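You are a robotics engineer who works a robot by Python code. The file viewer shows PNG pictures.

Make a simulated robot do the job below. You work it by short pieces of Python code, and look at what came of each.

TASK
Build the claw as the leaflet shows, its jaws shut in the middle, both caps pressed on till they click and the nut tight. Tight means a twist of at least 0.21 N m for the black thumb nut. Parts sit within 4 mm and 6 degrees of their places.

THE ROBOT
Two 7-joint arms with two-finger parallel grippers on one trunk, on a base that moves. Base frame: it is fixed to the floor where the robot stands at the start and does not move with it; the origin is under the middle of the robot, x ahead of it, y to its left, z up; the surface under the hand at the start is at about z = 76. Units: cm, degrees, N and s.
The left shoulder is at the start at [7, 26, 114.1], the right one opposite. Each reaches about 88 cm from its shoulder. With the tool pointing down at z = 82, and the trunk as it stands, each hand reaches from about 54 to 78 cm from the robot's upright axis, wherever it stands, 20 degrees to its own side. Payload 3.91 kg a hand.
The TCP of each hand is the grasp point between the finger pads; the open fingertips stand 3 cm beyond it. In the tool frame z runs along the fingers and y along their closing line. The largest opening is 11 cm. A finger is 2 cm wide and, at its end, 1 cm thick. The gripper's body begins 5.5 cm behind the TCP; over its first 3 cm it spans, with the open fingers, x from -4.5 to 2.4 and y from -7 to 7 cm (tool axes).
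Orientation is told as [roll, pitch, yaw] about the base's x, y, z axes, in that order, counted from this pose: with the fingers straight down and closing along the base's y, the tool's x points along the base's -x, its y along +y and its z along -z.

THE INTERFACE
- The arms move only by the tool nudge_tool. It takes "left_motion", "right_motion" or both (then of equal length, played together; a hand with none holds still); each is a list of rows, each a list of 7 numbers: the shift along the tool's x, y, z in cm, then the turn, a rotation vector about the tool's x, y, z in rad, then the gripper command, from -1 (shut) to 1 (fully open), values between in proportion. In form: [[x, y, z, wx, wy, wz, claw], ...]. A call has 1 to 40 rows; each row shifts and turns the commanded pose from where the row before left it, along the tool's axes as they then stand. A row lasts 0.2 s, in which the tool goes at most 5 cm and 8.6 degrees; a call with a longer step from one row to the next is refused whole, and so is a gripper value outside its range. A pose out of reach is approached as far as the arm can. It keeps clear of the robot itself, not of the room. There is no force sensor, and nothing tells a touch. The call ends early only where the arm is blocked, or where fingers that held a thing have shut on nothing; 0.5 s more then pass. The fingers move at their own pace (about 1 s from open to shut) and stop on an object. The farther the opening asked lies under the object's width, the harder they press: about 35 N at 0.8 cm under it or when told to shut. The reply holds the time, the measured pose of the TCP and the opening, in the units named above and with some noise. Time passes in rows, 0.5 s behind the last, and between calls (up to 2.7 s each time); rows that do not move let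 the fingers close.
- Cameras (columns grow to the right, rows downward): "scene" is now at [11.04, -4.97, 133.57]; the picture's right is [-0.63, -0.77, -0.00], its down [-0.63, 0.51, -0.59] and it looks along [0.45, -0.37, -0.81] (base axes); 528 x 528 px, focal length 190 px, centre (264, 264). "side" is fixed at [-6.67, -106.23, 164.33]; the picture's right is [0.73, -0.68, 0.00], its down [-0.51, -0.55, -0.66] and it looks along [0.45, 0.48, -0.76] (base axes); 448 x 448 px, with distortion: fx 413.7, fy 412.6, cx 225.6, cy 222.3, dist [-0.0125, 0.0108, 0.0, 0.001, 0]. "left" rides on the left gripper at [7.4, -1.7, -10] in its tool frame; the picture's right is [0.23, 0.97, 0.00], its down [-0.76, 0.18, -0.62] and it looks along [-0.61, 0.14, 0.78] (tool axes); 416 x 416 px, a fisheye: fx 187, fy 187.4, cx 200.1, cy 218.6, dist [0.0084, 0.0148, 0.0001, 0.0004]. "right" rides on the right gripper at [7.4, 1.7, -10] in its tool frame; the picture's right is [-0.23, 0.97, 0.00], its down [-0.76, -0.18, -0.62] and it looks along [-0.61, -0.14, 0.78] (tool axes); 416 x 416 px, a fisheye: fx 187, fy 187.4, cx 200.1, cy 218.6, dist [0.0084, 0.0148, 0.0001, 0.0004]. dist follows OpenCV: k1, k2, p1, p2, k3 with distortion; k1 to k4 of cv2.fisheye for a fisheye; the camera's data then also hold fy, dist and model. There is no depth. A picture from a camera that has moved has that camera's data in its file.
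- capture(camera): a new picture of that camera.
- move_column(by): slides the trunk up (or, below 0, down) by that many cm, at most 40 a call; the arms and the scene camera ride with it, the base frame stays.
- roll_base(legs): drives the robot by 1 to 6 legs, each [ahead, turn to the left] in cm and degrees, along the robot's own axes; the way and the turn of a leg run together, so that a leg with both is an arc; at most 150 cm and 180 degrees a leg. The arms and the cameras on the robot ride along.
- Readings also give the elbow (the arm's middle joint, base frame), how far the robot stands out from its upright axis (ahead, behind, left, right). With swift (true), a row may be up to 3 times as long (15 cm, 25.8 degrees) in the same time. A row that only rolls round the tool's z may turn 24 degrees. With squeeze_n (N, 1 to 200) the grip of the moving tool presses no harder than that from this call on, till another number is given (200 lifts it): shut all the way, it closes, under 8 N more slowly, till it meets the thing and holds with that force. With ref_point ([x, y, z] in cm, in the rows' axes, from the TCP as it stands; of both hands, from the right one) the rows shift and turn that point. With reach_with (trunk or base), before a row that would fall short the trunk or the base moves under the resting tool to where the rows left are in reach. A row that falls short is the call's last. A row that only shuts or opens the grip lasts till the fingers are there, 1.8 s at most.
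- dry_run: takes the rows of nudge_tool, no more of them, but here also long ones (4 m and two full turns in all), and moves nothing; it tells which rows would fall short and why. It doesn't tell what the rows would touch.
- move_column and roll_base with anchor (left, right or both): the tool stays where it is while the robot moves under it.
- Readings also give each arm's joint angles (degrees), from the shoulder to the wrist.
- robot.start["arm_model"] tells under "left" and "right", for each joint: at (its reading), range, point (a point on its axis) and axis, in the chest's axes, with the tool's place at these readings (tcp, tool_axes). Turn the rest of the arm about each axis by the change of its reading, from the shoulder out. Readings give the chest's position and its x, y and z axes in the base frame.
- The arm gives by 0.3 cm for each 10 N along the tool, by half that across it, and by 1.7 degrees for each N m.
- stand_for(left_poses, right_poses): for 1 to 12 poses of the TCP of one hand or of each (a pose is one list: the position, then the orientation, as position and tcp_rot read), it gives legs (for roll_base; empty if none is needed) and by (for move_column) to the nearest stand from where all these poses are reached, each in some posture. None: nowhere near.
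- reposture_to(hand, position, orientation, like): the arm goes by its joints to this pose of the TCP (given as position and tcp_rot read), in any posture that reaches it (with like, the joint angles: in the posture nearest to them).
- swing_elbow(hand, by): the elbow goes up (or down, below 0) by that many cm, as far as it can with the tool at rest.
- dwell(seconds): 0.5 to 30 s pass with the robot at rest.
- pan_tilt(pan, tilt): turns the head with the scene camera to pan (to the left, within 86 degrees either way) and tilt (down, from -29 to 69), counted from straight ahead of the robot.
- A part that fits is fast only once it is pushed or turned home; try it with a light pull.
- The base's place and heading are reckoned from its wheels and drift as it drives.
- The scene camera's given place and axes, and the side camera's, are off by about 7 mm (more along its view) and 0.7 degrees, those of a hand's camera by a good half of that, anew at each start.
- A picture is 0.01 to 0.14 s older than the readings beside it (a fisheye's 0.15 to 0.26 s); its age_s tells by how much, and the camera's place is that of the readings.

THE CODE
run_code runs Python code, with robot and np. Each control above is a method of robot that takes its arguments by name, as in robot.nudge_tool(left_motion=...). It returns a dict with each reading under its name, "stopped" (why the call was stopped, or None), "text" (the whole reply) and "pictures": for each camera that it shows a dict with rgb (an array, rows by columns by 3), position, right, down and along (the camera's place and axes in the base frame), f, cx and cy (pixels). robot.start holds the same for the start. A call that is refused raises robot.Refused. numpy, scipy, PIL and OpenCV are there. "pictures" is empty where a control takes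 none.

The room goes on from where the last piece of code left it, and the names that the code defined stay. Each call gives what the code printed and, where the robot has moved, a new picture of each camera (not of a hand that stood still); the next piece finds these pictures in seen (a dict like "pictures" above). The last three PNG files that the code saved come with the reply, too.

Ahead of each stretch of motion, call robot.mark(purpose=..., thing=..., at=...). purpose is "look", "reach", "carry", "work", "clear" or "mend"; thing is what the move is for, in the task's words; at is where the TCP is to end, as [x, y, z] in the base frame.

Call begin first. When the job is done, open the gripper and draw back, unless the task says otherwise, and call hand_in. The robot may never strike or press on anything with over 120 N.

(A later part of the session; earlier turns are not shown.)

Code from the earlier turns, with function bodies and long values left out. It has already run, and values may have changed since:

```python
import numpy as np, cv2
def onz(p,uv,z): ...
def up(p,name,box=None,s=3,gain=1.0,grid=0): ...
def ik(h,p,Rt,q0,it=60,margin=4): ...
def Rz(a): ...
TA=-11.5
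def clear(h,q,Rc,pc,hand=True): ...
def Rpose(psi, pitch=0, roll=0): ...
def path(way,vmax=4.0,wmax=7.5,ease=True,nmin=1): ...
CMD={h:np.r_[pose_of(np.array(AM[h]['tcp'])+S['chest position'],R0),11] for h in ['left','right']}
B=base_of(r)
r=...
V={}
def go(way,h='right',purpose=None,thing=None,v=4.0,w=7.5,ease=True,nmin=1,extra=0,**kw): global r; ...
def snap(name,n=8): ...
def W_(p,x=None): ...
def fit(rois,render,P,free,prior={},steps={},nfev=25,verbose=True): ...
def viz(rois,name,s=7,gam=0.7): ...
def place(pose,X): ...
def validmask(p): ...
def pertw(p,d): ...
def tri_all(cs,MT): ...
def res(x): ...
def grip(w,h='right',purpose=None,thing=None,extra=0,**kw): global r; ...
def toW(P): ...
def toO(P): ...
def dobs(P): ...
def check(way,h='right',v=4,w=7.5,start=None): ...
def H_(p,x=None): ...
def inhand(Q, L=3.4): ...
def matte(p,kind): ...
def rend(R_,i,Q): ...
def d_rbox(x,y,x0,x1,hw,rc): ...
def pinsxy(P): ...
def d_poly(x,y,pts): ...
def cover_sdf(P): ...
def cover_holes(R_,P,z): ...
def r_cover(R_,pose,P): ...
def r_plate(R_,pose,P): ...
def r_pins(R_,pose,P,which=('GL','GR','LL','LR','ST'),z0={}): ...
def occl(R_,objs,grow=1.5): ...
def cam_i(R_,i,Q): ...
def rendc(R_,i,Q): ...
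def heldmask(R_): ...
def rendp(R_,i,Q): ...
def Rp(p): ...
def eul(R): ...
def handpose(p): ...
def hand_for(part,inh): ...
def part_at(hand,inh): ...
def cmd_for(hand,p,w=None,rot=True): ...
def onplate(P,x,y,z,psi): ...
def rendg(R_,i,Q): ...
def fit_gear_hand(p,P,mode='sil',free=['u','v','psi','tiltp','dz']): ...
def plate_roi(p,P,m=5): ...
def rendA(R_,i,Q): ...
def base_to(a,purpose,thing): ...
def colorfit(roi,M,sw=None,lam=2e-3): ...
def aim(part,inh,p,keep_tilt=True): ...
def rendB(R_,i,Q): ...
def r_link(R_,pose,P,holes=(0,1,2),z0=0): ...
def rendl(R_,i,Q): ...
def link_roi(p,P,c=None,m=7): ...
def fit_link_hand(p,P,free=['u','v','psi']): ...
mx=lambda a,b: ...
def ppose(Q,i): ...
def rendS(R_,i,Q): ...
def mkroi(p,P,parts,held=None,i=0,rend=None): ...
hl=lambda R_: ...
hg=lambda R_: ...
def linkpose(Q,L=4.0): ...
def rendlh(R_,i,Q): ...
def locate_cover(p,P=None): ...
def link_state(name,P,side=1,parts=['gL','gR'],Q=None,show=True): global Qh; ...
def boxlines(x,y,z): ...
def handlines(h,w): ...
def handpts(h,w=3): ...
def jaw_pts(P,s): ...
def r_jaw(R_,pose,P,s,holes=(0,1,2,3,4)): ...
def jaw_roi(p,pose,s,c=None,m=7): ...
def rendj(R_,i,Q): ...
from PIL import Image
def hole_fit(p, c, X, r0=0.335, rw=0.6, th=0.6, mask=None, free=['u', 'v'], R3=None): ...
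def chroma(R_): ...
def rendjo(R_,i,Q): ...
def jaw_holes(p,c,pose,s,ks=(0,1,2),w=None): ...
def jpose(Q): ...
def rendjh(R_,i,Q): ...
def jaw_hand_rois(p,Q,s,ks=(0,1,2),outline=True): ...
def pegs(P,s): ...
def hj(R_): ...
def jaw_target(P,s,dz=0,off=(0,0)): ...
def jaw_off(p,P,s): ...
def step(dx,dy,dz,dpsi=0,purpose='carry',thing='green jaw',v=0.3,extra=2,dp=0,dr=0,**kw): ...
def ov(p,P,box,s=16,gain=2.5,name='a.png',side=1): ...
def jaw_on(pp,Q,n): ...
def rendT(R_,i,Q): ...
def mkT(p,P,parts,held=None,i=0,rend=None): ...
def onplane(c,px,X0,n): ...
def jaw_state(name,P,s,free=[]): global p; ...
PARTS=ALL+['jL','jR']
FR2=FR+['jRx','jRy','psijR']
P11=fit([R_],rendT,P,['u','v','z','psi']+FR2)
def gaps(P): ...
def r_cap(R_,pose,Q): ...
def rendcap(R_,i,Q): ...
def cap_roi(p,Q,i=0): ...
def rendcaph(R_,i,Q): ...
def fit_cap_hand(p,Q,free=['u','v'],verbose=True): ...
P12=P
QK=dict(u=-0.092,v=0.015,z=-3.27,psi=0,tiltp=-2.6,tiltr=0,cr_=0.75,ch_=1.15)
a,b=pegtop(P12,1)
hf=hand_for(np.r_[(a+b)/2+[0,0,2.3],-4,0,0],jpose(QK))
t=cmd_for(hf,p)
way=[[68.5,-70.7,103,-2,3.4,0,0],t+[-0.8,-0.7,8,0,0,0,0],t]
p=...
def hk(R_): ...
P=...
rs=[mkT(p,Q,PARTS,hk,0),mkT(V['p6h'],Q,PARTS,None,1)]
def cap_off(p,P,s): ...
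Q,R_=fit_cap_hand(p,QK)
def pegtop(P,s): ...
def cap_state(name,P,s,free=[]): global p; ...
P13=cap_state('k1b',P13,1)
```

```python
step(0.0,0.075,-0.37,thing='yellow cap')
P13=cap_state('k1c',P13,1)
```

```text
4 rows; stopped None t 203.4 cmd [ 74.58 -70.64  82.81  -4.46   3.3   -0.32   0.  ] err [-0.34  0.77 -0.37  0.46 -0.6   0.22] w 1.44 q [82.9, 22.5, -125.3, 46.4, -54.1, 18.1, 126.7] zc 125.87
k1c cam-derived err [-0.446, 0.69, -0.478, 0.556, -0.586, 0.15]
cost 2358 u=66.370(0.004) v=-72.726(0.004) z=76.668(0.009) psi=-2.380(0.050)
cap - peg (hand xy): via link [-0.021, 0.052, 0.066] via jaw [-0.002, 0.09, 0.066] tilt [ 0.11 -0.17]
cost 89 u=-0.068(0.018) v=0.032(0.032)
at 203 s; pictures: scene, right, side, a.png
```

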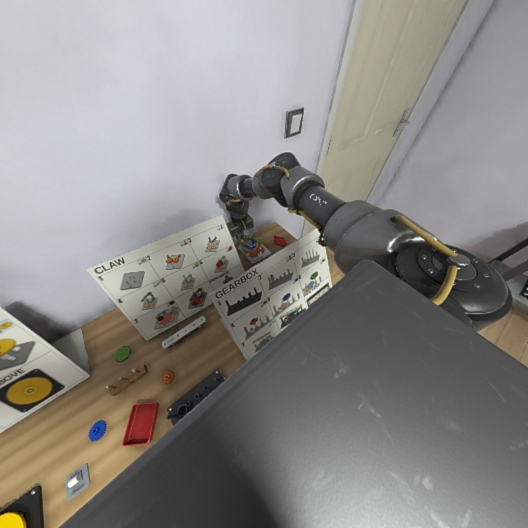

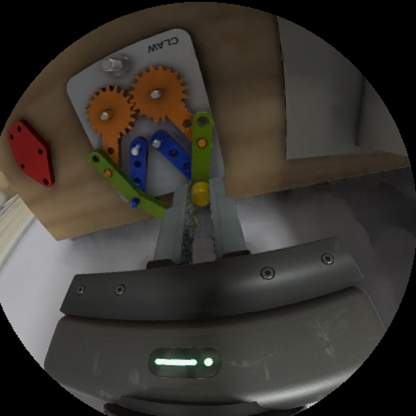

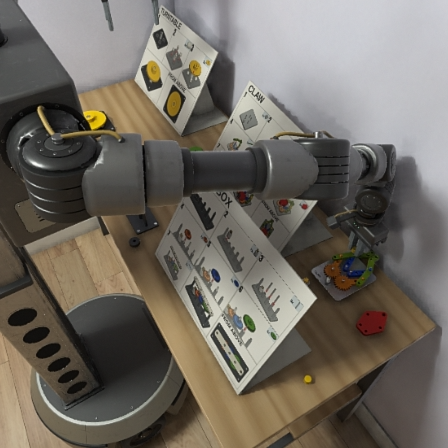

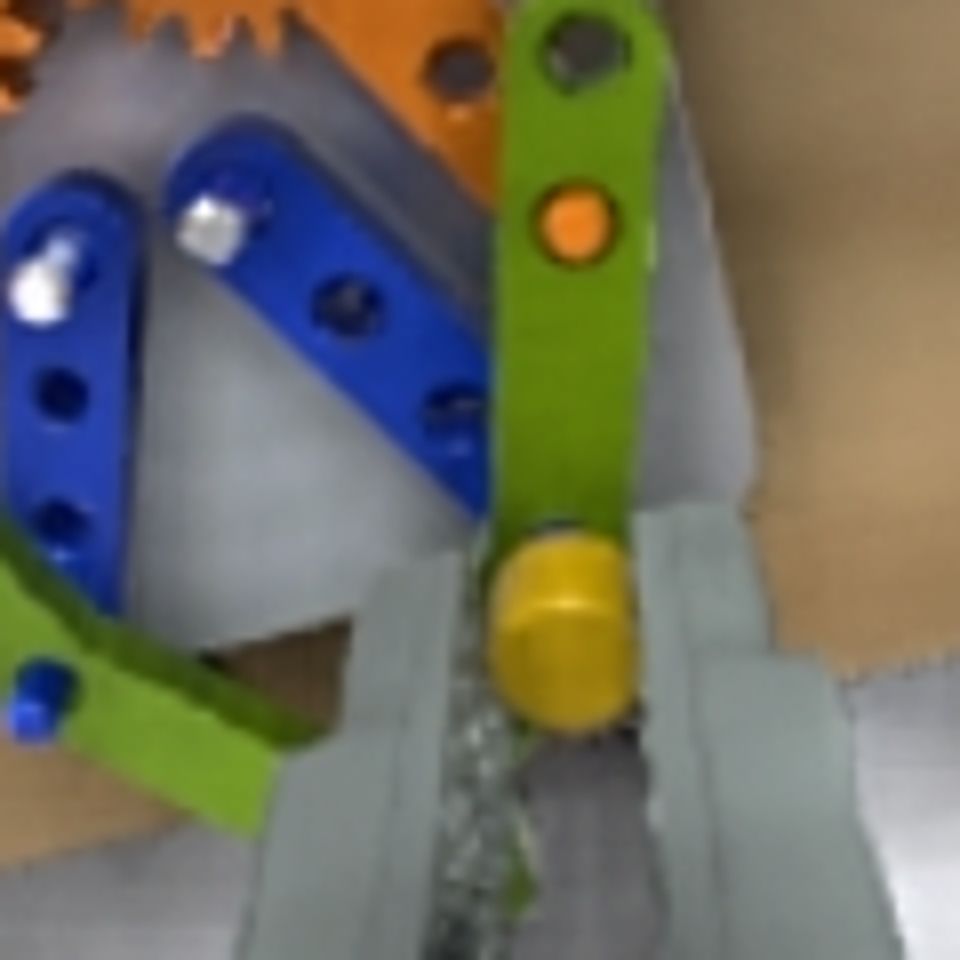

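```python
step(0.0,-0.04,-0.05,thing='yellow cap')
P13=cap_state('k1d',P13,1)
```

```text
3 rows; stopped None t 204.1 cmd [ 74.58 -70.68  82.76  -4.46   3.3   -0.32   0.  ] err [-0.43  0.72 -0.31  0.46 -0.6   0.22] w 1.44 q [83.0, 22.7, -125.2, 46.5, -54.1, 18.0, 126.7] zc 125.87
k1d cam-derived err [-0.483, 0.655, -0.305, 0.59, -0.494, 0.117]
cost 2529 u=66.384(0.004) v=-72.705(0.004) z=76.792(0.009) psi=-2.356(0.049)
cap - peg (hand xy): via link [-0.063, -0.052, 0.066] via jaw [-0.043, -0.015, 0.066] tilt [ 0.21 -0.2 ]
cost 87 u=-0.072(0.019) v=0.062(0.035)
at 204 s; pictures: scene, side, a.png
```

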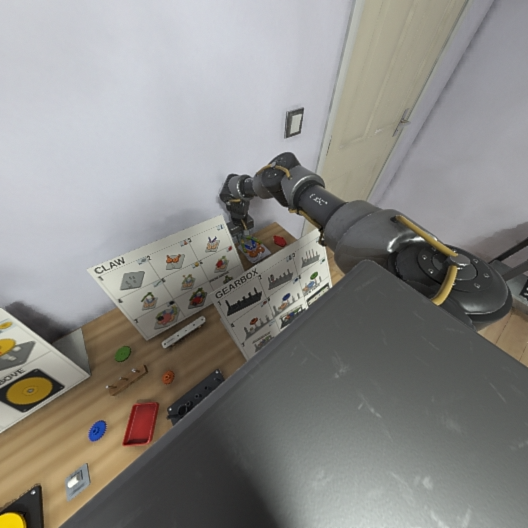

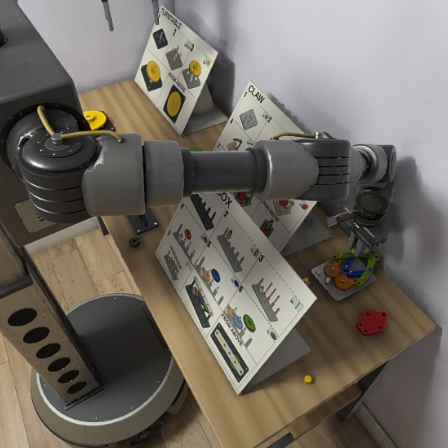

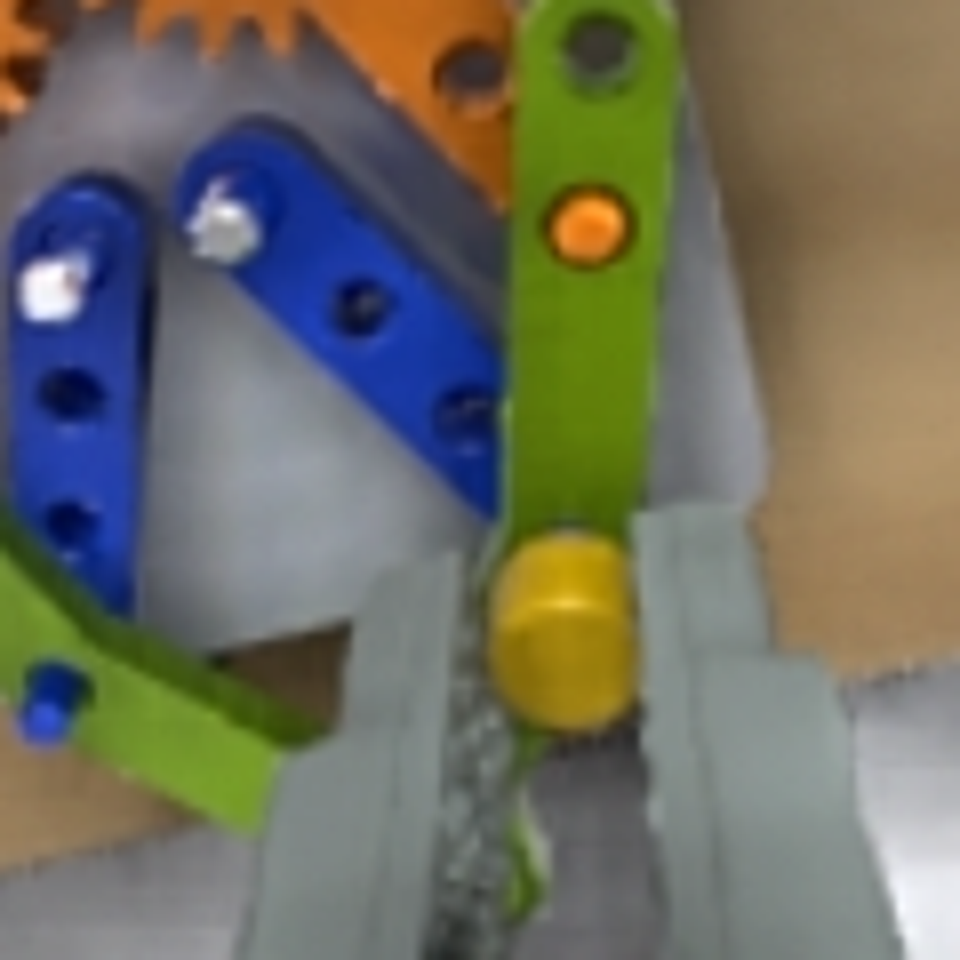

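```python
step(0.02,0.0,-0.38,thing='yellow cap',v=0.1)
P13=cap_state('k1e',P13,1,['psiL','psilL','jLx','jLy','psijL'])
```

```text
6 rows; stopped None t 205.4 cmd [ 74.6  -70.68  82.38  -4.46   3.3   -0.32   0.  ] err [-0.39  0.66 -0.53  0.46 -0.6   0.22] w 1.44 q [82.3, 22.2, -125.4, 45.3, -53.8, 18.5, 126.3] zc 125.87
k1e cam-derived err [-0.601, 0.642, -0.428, 0.61, -0.644, 0.211]
cost 2708 u=66.228(0.003) v=-72.702(0.004) z=76.730(0.008) psi=-2.330(0.047)
cap - peg (hand xy): via link [-0.009, -0.065, -0.375] via jaw [0.01, -0.027, -0.375] tilt [ 0.05 -0.11]
cost 2688 u=66.228(0.003) v=-72.701(0.004) z=76.732(0.009) psi=-2.276(0.054) psiL=25.725(0.165) psilL=25.577(0.387) jLx=4.312(0.020) jLy=4.051(0.015) psijL=-17.606(0.331)
cap - peg (hand xy): via link [-0.03, -0.026, -0.376] via jaw [-0.003, 0.008, -0.376] tilt [ 0.05 -0.11]
cost 105 u=-0.089(0.020) v=0.051(0.038)
at 205 s; pictures: scene, right, side, a.png
```

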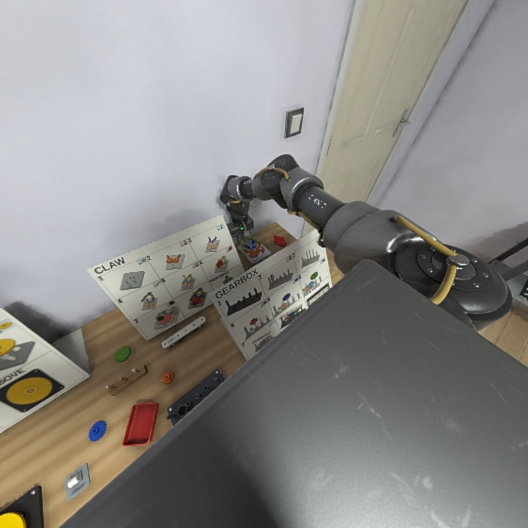

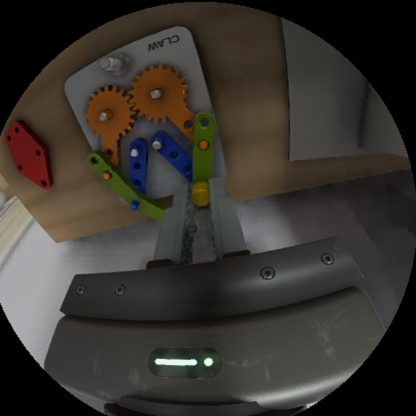

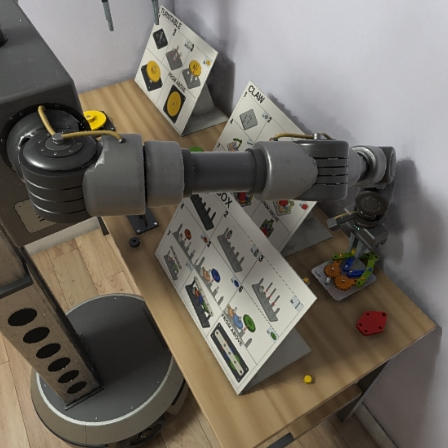

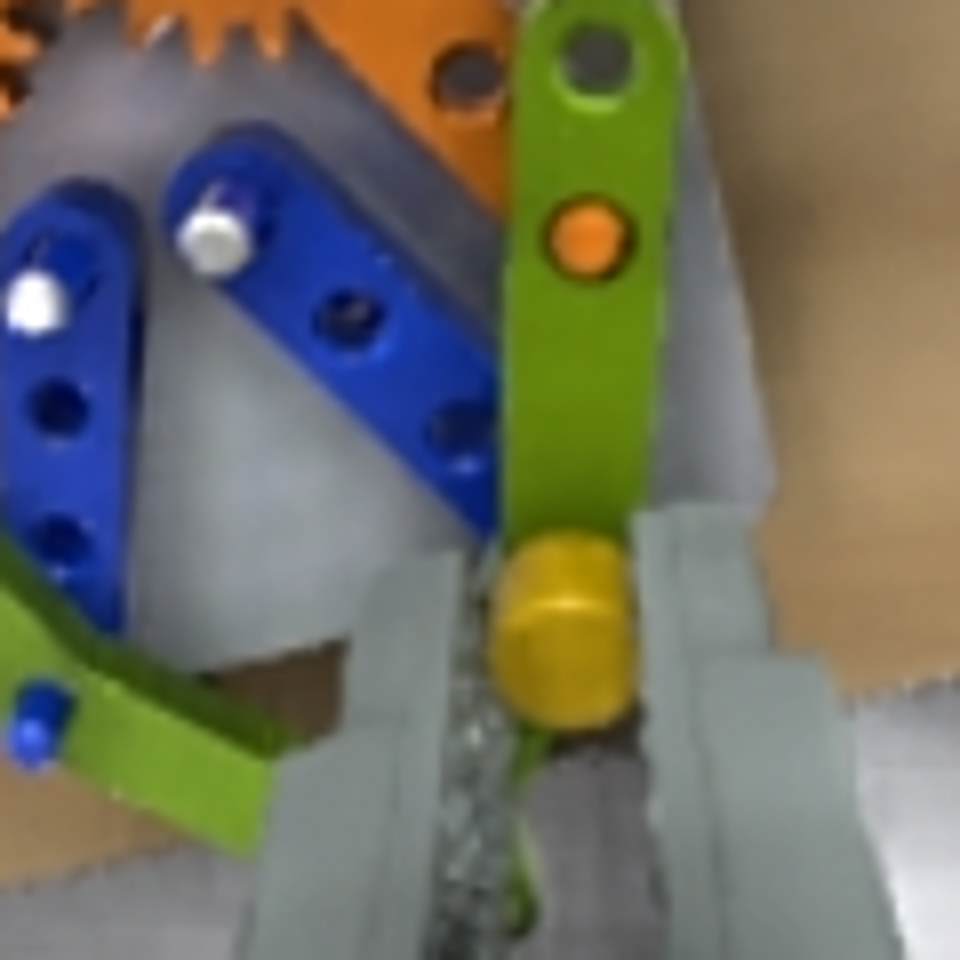

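```python
for k,dz in enumerate((0.35,0.35)):
    step(0,0,-dz,purpose='work',thing='yellow cap',v=0.18,extra=1)
    P13=cap_state('k1f%d'%k,P13,1,['psiL','psilL','jLx','jLy','psijL'])
```

```text
3 rows; stopped None t 206.4 cmd [ 74.6  -70.68  82.03  -4.46   3.3   -0.32   0.  ] err [-0.5   0.63 -0.45  0.56 -0.7   0.12] w 1.44 q [81.9, 21.9, -125.5, 44.6, -53.7, 18.7, 126.1] zc 125.87
k1f0 cam-derived err [-0.533, 0.639, -0.342, 0.558, -0.79, 0.049]
cost 2686 u=66.302(0.003) v=-72.722(0.004) z=76.736(0.008) psi=-2.327(0.046)
cap - peg (hand xy): via link [-0.05, -0.011, -0.646] via jaw [-0.022, 0.023, -0.646] tilt [-0.09 -0.27]
cost 2668 u=66.302(0.003) v=-72.723(0.004) z=76.737(0.009) psi=-2.332(0.053) psiL=25.694(0.156) psilL=25.767(0.372) jLx=4.384(0.019) jLy=4.028(0.015) psijL=-17.336(0.326)
cap - peg (hand xy): via link [-0.043, -0.024, -0.646] via jaw [-0.1, 0.028, -0.646] tilt [-0.09 -0.27]
cost 86 u=-0.101(0.021) v=0.007(0.039)
3 rows; stopped None t 207.0 cmd [ 74.6  -70.68  81.68  -4.46   3.3   -0.32   0.  ] err [-0.52  0.65 -0.11  0.66 -0.4   0.02] w 1.44 q [81.8, 21.8, -125.5, 44.4, -53.6, 18.6, 126.1] zc 125.9
k1f1 cam-derived err [-0.505, 0.676, 0.046, 0.51, -0.457, -0.061]
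cost 2584 u=66.364(0.003) v=-72.699(0.004) z=76.786(0.008) psi=-2.396(0.045)
cap - peg (hand xy): via link [-0.061, -0.01, -0.658] via jaw [-0.119, 0.042, -0.658] tilt [ 0.24 -0.38]
cost 2573 u=66.364(0.003) v=-72.700(0.004) z=76.785(0.008) psi=-2.412(0.053) psiL=25.704(0.166) psilL=25.667(0.387) jLx=4.366(0.021) jLy=4.053(0.016) psijL=-17.461(0.328)
cap - peg (hand xy): via link [-0.066, 0.0, -0.656] via jaw [-0.098, 0.028, -0.656] tilt [ 0.24 -0.38]
cost 88 u=-0.107(0.023) v=-0.009(0.040)
at 207 s; pictures: scene, side, a.png
```

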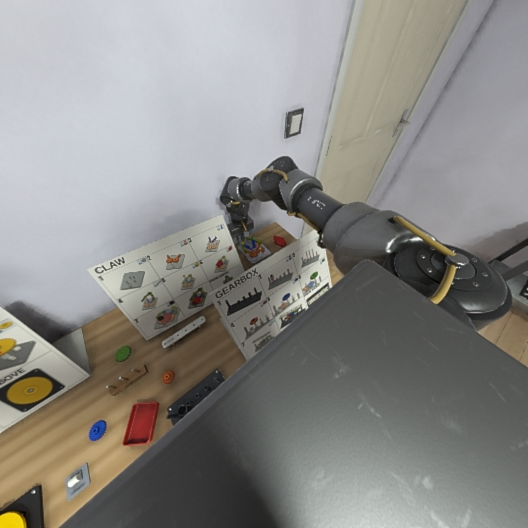

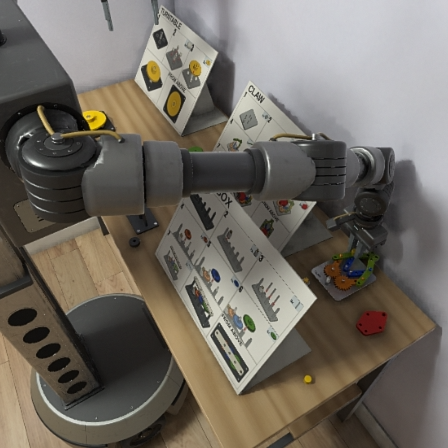

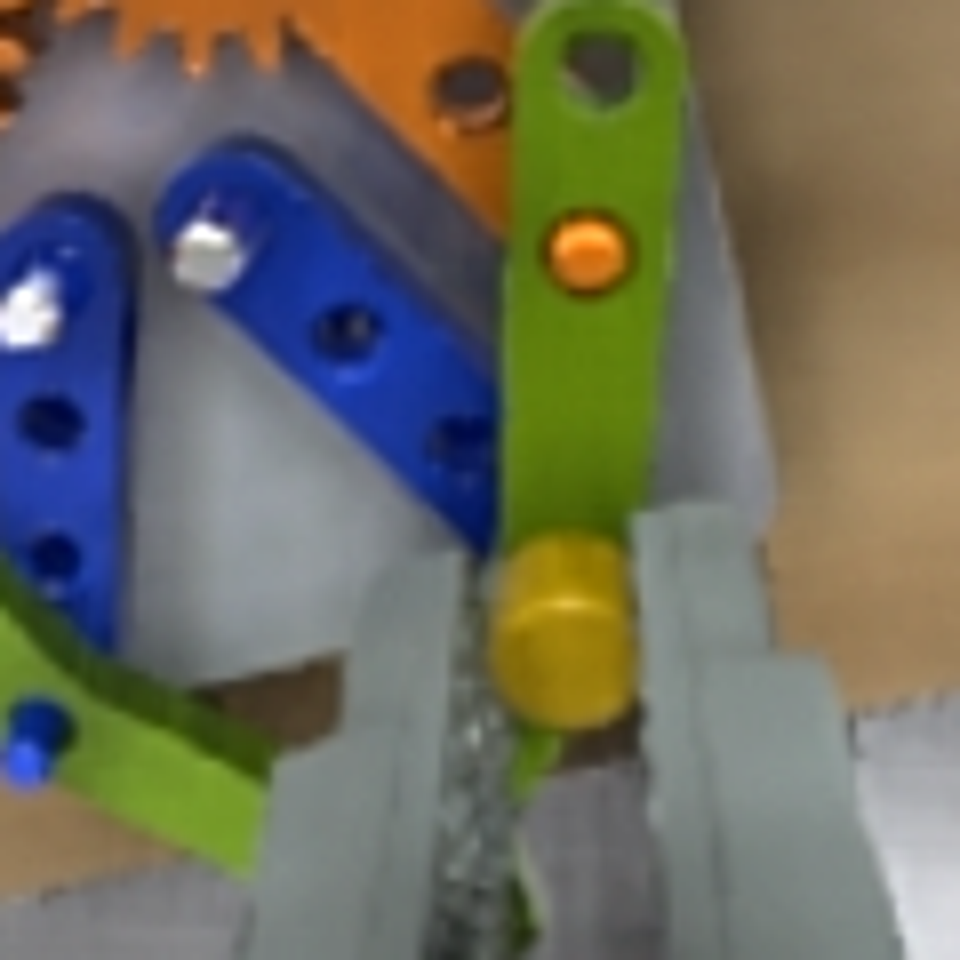

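```python
for k,dz in enumerate((0.32,0.32)):
    step(0,0,-dz,purpose='work',thing='yellow cap',v=0.18,extra=1)
    P13=cap_state('k1g%d'%k,P13,1,['psiL','psilL','jLx','jLy','psijL'])
```

```text
3 rows; stopped None t 207.8 cmd [ 74.6  -70.68  81.36  -4.46   3.3   -0.32   0.  ] err [-0.48  0.64  0.19  0.46 -0.9   0.32] w 1.44 q [81.5, 21.4, -125.7, 43.1, -53.8, 19.6, 125.7] zc 126.03
k1g0 cam-derived err [-0.493, 0.579, 0.301, 0.428, -0.831, 0.093]
cost 2652 u=66.324(0.003) v=-72.784(0.004) z=76.782(0.008) psi=-2.331(0.045)
cap - peg (hand xy): via link [-0.031, -0.012, -0.719] via jaw [-0.063, 0.016, -0.719] tilt [-0.13 -0.22]
cost 2649 u=66.324(0.003) v=-72.783(0.004) z=76.783(0.008) psi=-2.314(0.052) psiL=25.634(0.156) psilL=25.541(0.381) jLx=4.374(0.022) jLy=4.039(0.016) psijL=-17.410(0.340)
cap - peg (hand xy): via link [-0.035, -0.006, -0.72] via jaw [-0.072, 0.024, -0.72] tilt [-0.13 -0.22]
cost 87 u=-0.100(0.022) v=-0.018(0.040)
3 rows; stopped None t 208.5 cmd [ 74.6  -70.68  81.04  -4.46   3.3   -0.32   0.  ] err [-0.48  0.66  0.5   0.36 -0.7   0.12] w 1.44 q [81.3, 21.1, -125.8, 42.5, -53.7, 19.8, 125.5] zc 125.81
k1g1 cam-derived err [-0.484, 0.596, 0.606, 0.417, -0.733, 0.034]
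cost 2616 u=66.338(0.003) v=-72.792(0.004) z=76.753(0.008) psi=-2.285(0.046)
cap - peg (hand xy): via link [-0.035, 0.013, -0.704] via jaw [-0.071, 0.042, -0.704] tilt [-0.03 -0.28]
cost 2610 u=66.338(0.003) v=-72.792(0.004) z=76.752(0.009) psi=-2.297(0.053) psiL=25.711(0.159) psilL=25.626(0.395) jLx=4.377(0.022) jLy=4.036(0.016) psijL=-16.933(0.324)
cap - peg (hand xy): via link [-0.032, 0.008, -0.704] via jaw [-0.083, 0.018, -0.704] tilt [-0.03 -0.28]
cost 77 u=-0.095(0.021) v=-0.022(0.039)
at 209 s; pictures: scene, side, a.png
```

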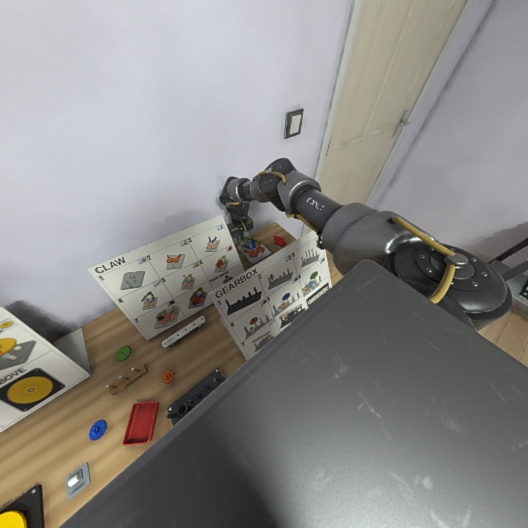

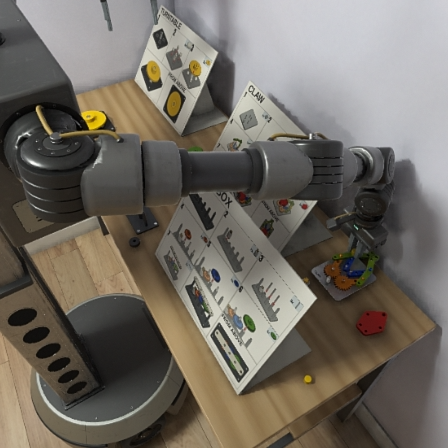

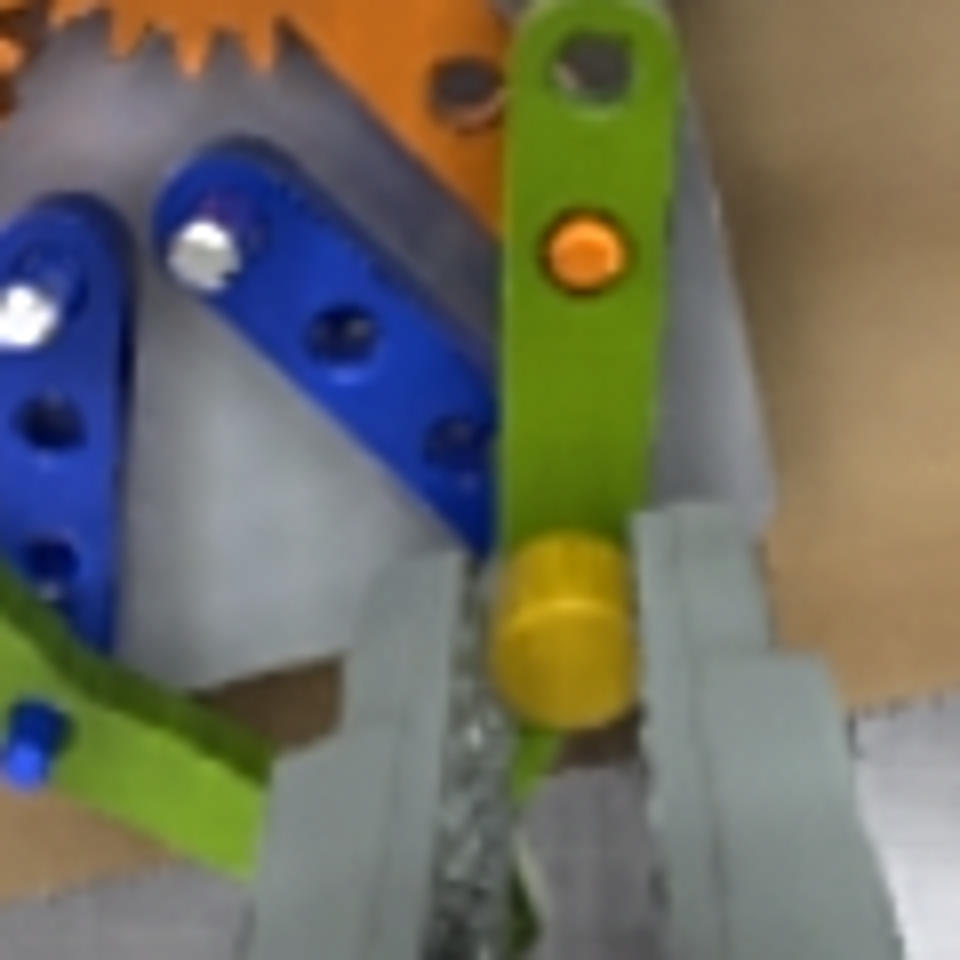

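```python
step(0,0,1.28,purpose='work',thing='yellow cap',v=0.33,extra=2)
Pp=cap_state('k1h',P13,1,['psiL','psilL','jLx','jLy','psijL','jLz','lLz'])
ims=[cv2.resize(np.clip(V[n]['rgb'][105:225,130:240].astype(float)*1.8,0,255).astype(np.uint8),None,fx=6,fy=6,interpolation=cv2.INTER_CUBIC) for n in('k1e','k1g1','k1h')]
im=np.hstack(ims); im[::60]=255; Image.fromarray(im).save('a.png')
```

```text
6 rows; stopped None t 209.8 cmd [ 74.6  -70.68  82.32  -4.46   3.3   -0.32   0.  ] err [-0.4   0.68 -0.31  0.46 -0.9   0.42] w 1.44 q [82.1, 22.0, -125.0, 44.4, -54.3, 18.9, 125.7] zc 125.87
k1h cam-derived err [-0.497, 0.68, -0.213, 0.568, -0.828, 0.231]
cost 2558 u=66.356(0.004) v=-72.701(0.004) z=76.929(0.009) psi=-2.397(0.049)
cap - peg (hand xy): via link [-0.073, 0.024, -0.419] via jaw [-0.124, 0.034, -0.419] tilt [-0.13 -0.09]
cost 2439 u=66.357(0.004) v=-72.699(0.004) z=76.932(0.009) psi=-2.352(0.056) psiL=25.711(0.178) psilL=26.303(0.770) jLx=4.333(0.042) jLy=4.027(0.019) psijL=-16.892(0.352) jLz=1.586(0.137) lLz=1.046(0.066)
cap - peg (hand xy): via link [-0.045, -0.035, -0.422] via jaw [-0.08, 0.033, -0.422] tilt [-0.13 -0.09]
cost 100 u=-0.091(0.021) v=-0.009(0.036)
at 210 s; pictures: scene, right, side, a.png
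```

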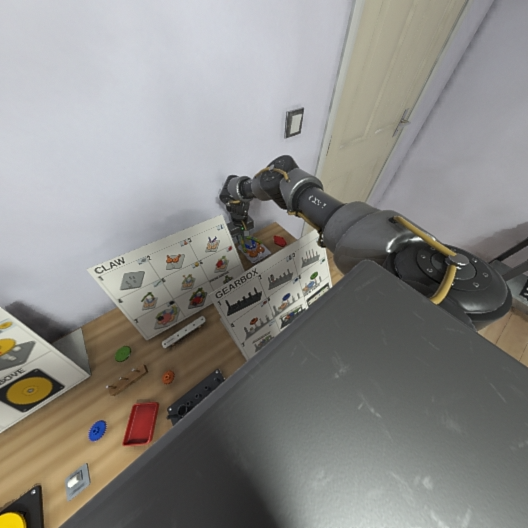

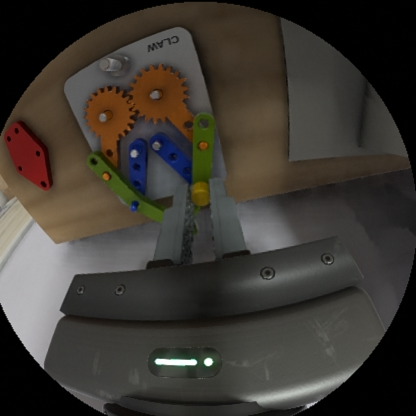

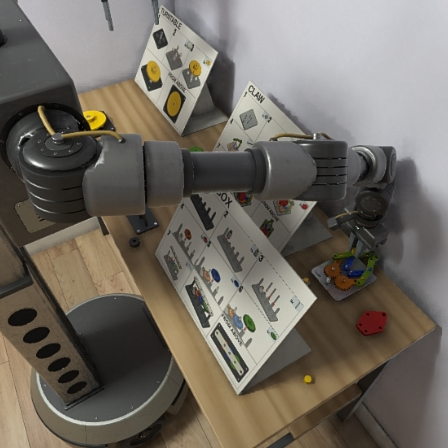

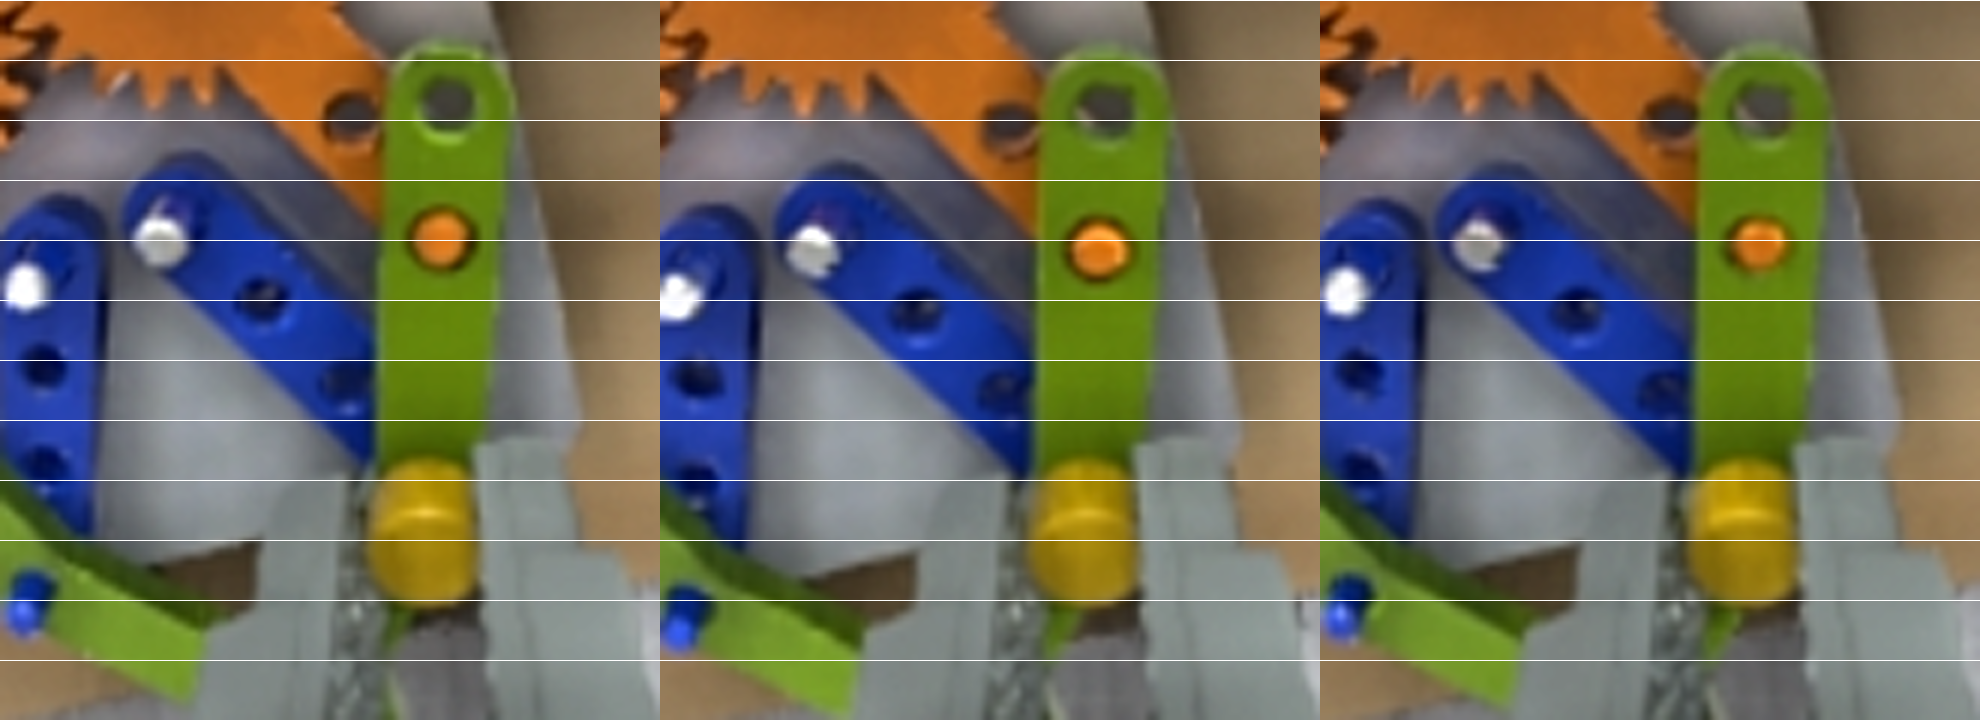

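```python
step(0,0,-0.33,purpose='work',thing='yellow cap',v=0.17,extra=0)
grip(2.2,purpose='clear',thing='yellow cap')
q=V['c1e']; X2=onz(W_(q),np.array([73.5,78.5]),76.6); print('cap2',X2,'leaflet foot corner',onz(W_(q),np.array([99.,88.]),76.1))
c0=CMD['right'].copy(); off=np.array([0.1,-0.4,0.2,-0.5,0.5,-0.2,0])
way=[c0+[0,0,1.8,0,0,0,0.2],[71,-75,88,5,4,0,3.2],[59,-88,90,40,6,0,3.2],[50,-91.3,87,72,7,0,3.2],np.array([X2[0]+0.2,X2[1]-0.9,82,88,7,0,3.2])+off]
print(check(way)); print(check(way+[np.array([X2[0],X2[1]-0.3,79.3,88,7,0,2.5])+off]))
```

```text
2 rows; stopped None t 210.6 cmd [ 74.6  -70.68  81.99  -4.46   3.3   -0.32   0.  ] err [-0.39  0.72 -0.38  0.46 -1.    0.22] w 1.44 q [81.7, 21.7, -125.2, 43.6, -54.2, 19.2, 125.5] zc 125.87
grip 2.23 None 211.4 [-0.37  0.73 -0.38  0.46 -0.9   0.22]
cap2 [ 43.81 -88.97  76.6 ] leaflet foot corner [ 48.64 -84.06  76.1 ]
arm (np.float64(1.7), 'wall', [75.0, -71.0, 83.0]) hand (np.float64(1.8), 'wall', [75.0, -71.0, 83.0]) q [  96.   77. -139.   97.  -44.    4.   20.] (14, 'every row is in reach')
True
arm (np.float64(1.7), 'wall', [75.0, -71.0, 83.0]) hand (np.float64(1.8), 'wall', [75.0, -71.0, 83.0]) q [  90.   74. -139.   95.  -38.    3.   22.] (15, 'every row is in reach')
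True
at 211 s; pictures: scene, right, side
```

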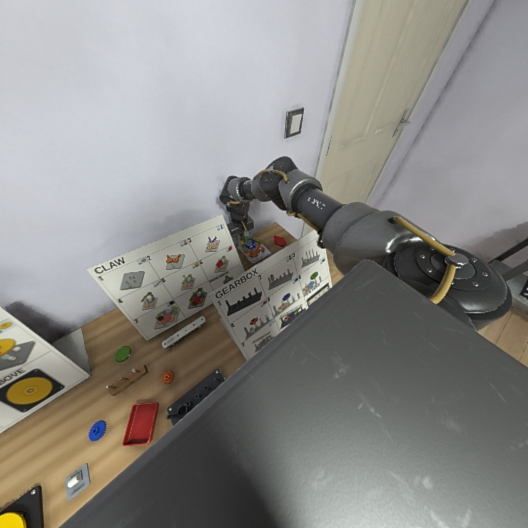

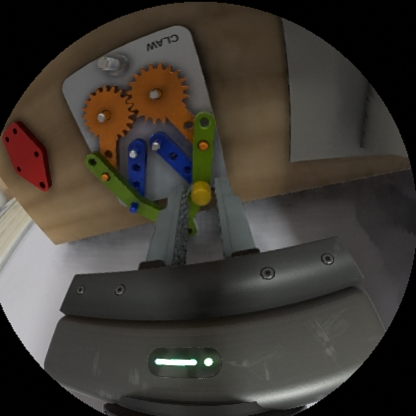

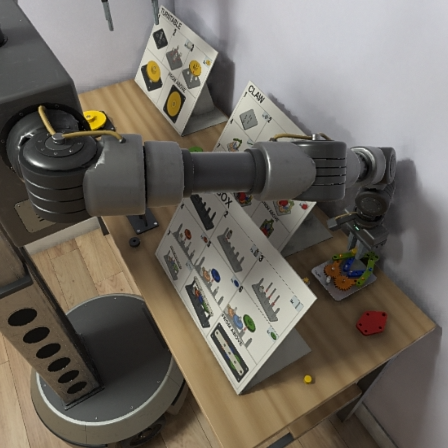

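```python
def profile(way,h='right',every=2):
    ps=path([CMD[h]]+[np.array(x,float) for x in way],2,3.75); q=np.array(r[h+'_joint angles']); Rc=Rz(B[2]); pc=np.array([B[0],B[1],r['chest position'][2]]); out=[]
    for i,p_ in enumerate(ps):
        q,n,_=ik(h,Rc.T@(p_[:3]-pc),Rz(-B[2]-TA)@Rpose(*p_[3:6]),q,margin=8); a,b=clear(h,q,Rc,pc); out.append((a,b))
        if i%every==0 or i==len(ps)-1: print(p_[:4].round(),'%.1f %s | %.1f %s'%(a+b),q.round())
    return out
o=profile(way,every=3)
m=min([x[0] for ab in o for x in ab if x[1]=='gear']); print(m)
if m>2:
    go(way,purpose='reach',thing='yellow cap',extra=2); p=snap('c2a',10); up(p,'a.png',(130,110,270,250),6,gain=1.4)
```

```text
[ 75. -71.  83.  -4.] 1.7 wall | 1.8 wall [  83.   23. -124.   46.  -55.   18.  126.]
[ 73. -73.  87.   1.] 3.8 wall | 3.9 wall [  90.   31. -124.   60.  -56.   14.  123.]
[ 69. -77.  89.  11.] 7.5 wall | 7.0 wall [  94.   41. -126.   71.  -55.   11.  114.]
[ 65. -82.  89.  21.] 11.2 wall | 8.7 gear [  98.   49. -129.   78.  -53.   11.  101.]
[ 62. -86.  90.  32.] 11.2 gear | 7.4 gear [ 101.   56. -133.   82.  -51.   11.   86.]
[ 58. -88.  90.  43.] 9.6 gear | 7.1 gear [ 104.   62. -137.   86.  -51.   11.   72.]
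[ 55. -90.  89.  54.] 8.2 gear | 6.2 gear [ 106.   66. -139.   88.  -50.   11.   59.]
[ 52. -91.  88.  65.] 7.2 gear | 5.1 gear [ 105.   70. -139.   90.  -50.   10.   45.]
[ 49. -91.  86.  76.] 6.4 gear | 5.1 gear [ 103.   74. -139.   93.  -50.    8.   33.]
[ 45. -90.  83.  86.] 4.7 gear | 3.7 gear [  97.   77. -139.   96.  -45.    5.   22.]
[ 44. -90.  82.  88.] 4.5 gear | 3.6 gear [  96.   77. -139.   97.  -44.    4.   20.]
3.580393957428932
17 rows; stopped None t 215.1 cmd [ 44.11 -90.27  82.2   87.5    7.5   -0.2    3.2 ] err [-0.06  0.48 -0.06  0.3   0.2   0.7 ] w 3.22 q [87.1, 78.0, -126.4, 95.6, -49.0, 3.4, 18.5] zc 125.84
c2a cam-derived err [0.033, 0.18, -0.16, 0.277, 0.261, 0.861]
at 215 s; pictures: scene, right, side, a.png
```

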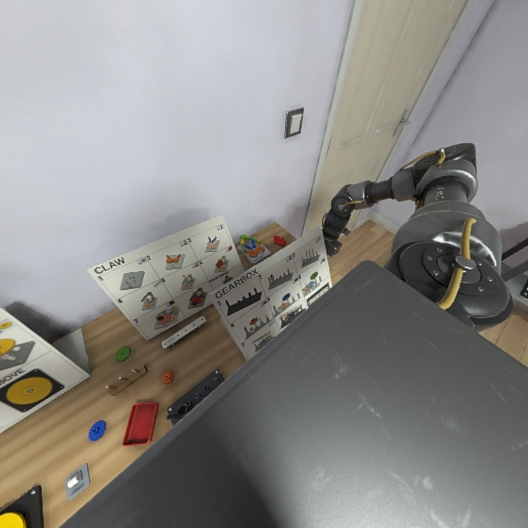

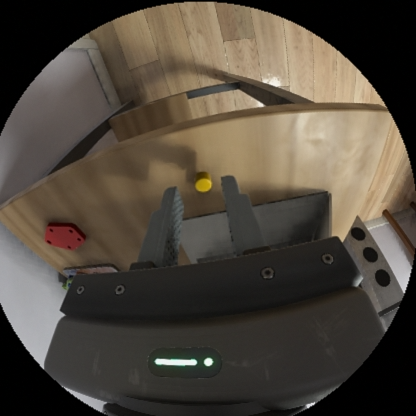

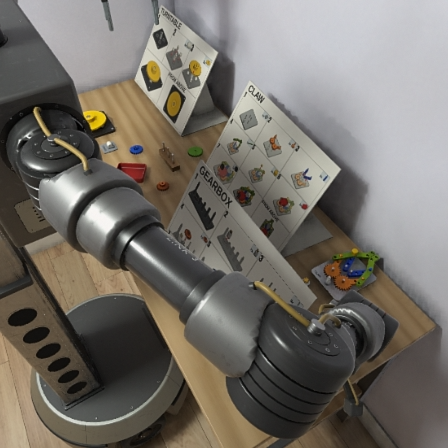

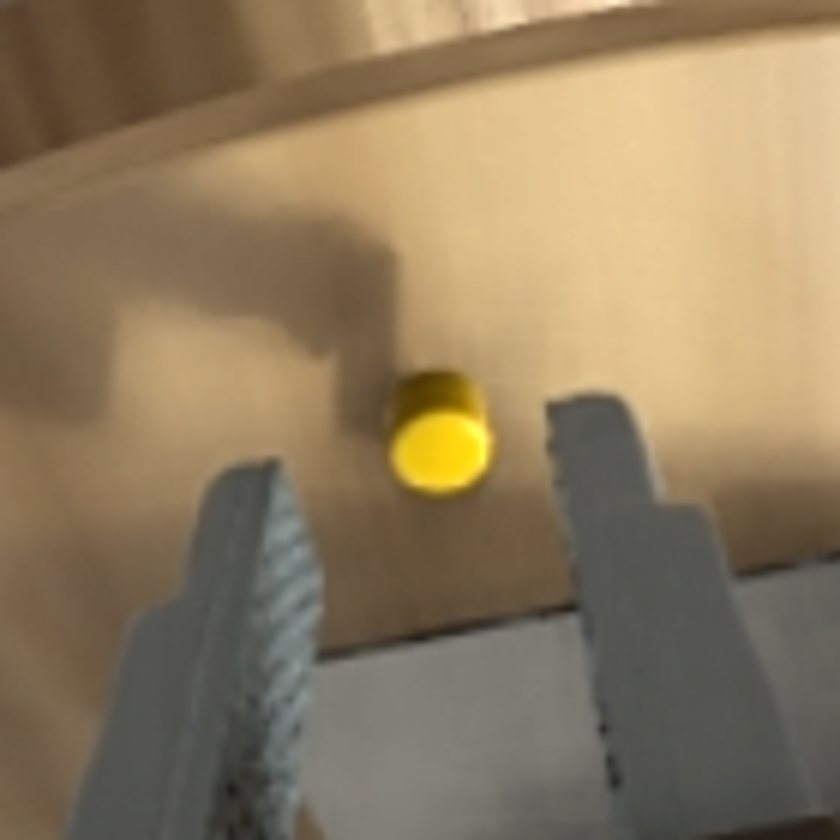

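```python
X=onz(W_(p),np.array([130+440/6,110+450/6])-.5,77.2); print(X, 'foot edge',onz(W_(p),np.array([130+450/6,110+630/6]),76.1))
Q=dict(u=X[0],v=X[1],z=76.05,cr_=0.735,ch_=1.15)
for it in range(2):
    R_=cap_roi(p,Q); Q=fit([R_],rendcap,Q,['u','v'])
hp_=np.array([0,0,0,88,6,0.]); hp_[:3]=np.array([Q['u'],Q['v'],76.05+0.3])-Rp(hp_)@[-0.1,0,-3.0]; print(hp_)
t=cmd_for(hp_,p,2.5); way=[t+[0,-0.1,1.0,0,0.4,0,0.3],t]
if check(way):
    go(way,purpose='reach',thing='yellow cap',v=1.0,extra=2); p=snap('c2b',10); up(p,'a.png',(150,130,250,240),8,gain=1.2)
    for it in range(3):
        R_=cap_roi(p,Q); Q=fit([R_],rendcap,Q,['u','v']+(['cr_','ch_'] if it>1 else []))
        h_=handpose(p); print(h_,'cap bottom in hand',Rp(h_).T@(np.array([Q['u'],Q['v'],Q['z']])-h_[:3]))
```

```text
[ 44.02 -89.    77.2 ] foot edge [ 44.97 -84.19  76.1 ]
cost 162 u=44.010(0.014) v=-88.942(0.012)
cost 163 u=44.010(0.014) v=-88.941(0.012)
[ 44.   -89.16  79.34  88.     6.     0.  ]
arm (np.float64(3.2), 'gear', [44.0, -89.0, 80.0]) hand (np.float64(2.8), 'gear', [44.0, -89.0, 80.0]) q [  83.   76. -128.   96.  -43.   -1.   21.] (1, 'every row is in reach')
7 rows; stopped None t 216.6 cmd [ 43.97 -89.34  79.5   87.72   5.74  -0.86   2.5 ] err [-0.25  0.35  0.03  0.18  0.26  0.96] w 2.62 q [82.4, 75.6, -127.0, 95.8, -43.9, -0.3, 20.5] zc 125.84
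c2b cam-derived err [-0.151, 0.256, 0.03, 0.298, 0.212, 0.948]
cost 115 u=43.978(0.017) v=-88.782(0.017)
[ 43.82 -89.08  79.53  88.02   5.95   0.09] cap bottom in hand [-0.06 -0.16 -3.5 ]
cost 109 u=43.977(0.017) v=-88.781(0.017)
[ 43.82 -89.08  79.53  88.02   5.95   0.09] cap bottom in hand [-0.06 -0.15 -3.5 ]
cost 108 u=43.979(0.023) v=-88.770(0.071) cr_=0.750(0.022) ch_=1.121(0.103)
[ 43.82 -89.08  79.53  88.02   5.95   0.09] cap bottom in hand [-0.05 -0.16 -3.5 ]
at 217 s; pictures: scene, right, side, a.png
```

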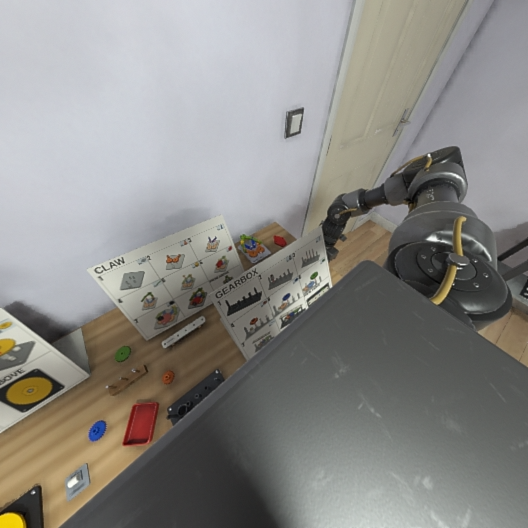

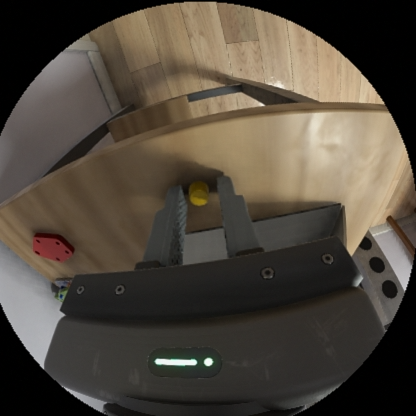

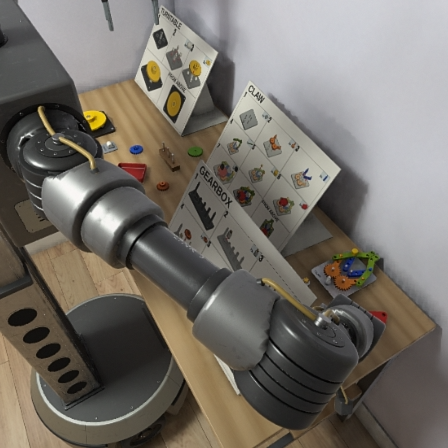

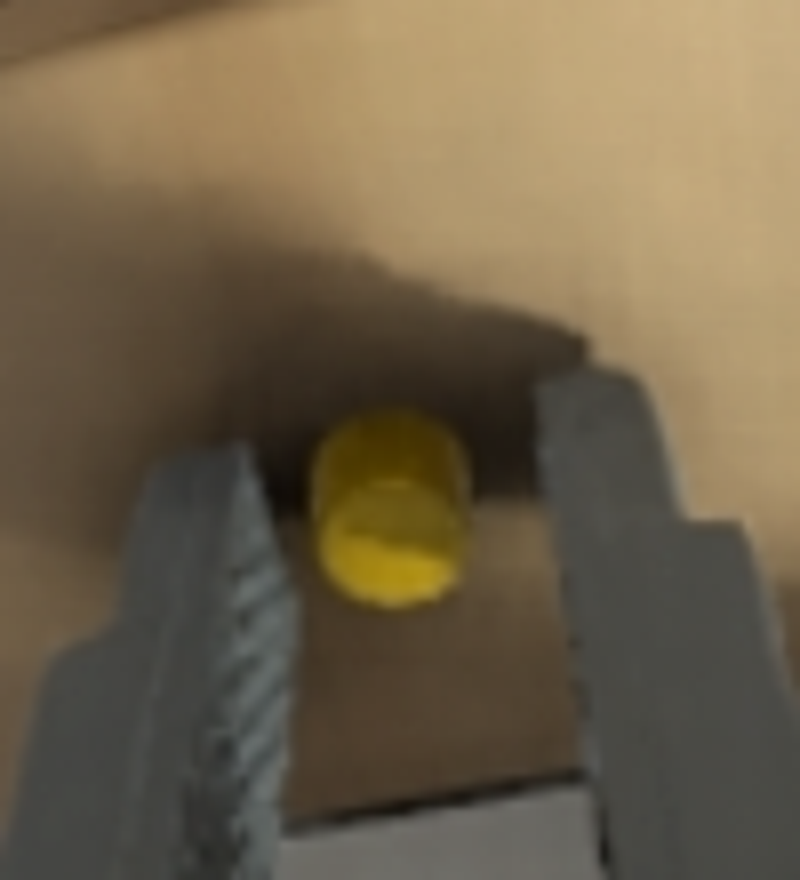

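```python
c=CMD['right']+[0.1,0,-0.2,0,0,0,0]; c[6]=2.0
go([c],purpose='reach',thing='yellow cap',v=0.3,ease=False)
grip(0,purpose='reach',thing='yellow cap')
p=snap('c2c',10); up(p,'a.png',(150,130,250,240),8,gain=1.4); print(handpose(p))
QK2=dict(QK,tiltp=-handpose(p)[4],z=-3.3); Q,R_=fit_cap_hand(p,QK2); viz([R_],'b.png',10)
```

```text
1 rows; stopped None t 217.3 cmd [ 44.07 -89.34  79.3   87.72   5.74  -0.86   2.  ] err [-0.32  0.34  0.02  0.18  0.26  0.96] w 2.01 q [82.0, 75.4, -127.0, 95.5, -43.5, -0.3, 20.5] zc 125.84
grip 1.52 None 217.9 [-0.25  0.29  0.03  0.18  0.26  0.96]
c2c cam-derived err [-0.1, 0.327, 0.044, 0.173, 0.246, 0.98]
[ 43.97 -89.01  79.35  87.9    5.99   0.12]
cost 41 u=-0.070(0.063) v=-0.011(0.103)
at 218 s; pictures: scene, right, side, a.png, b.png
```

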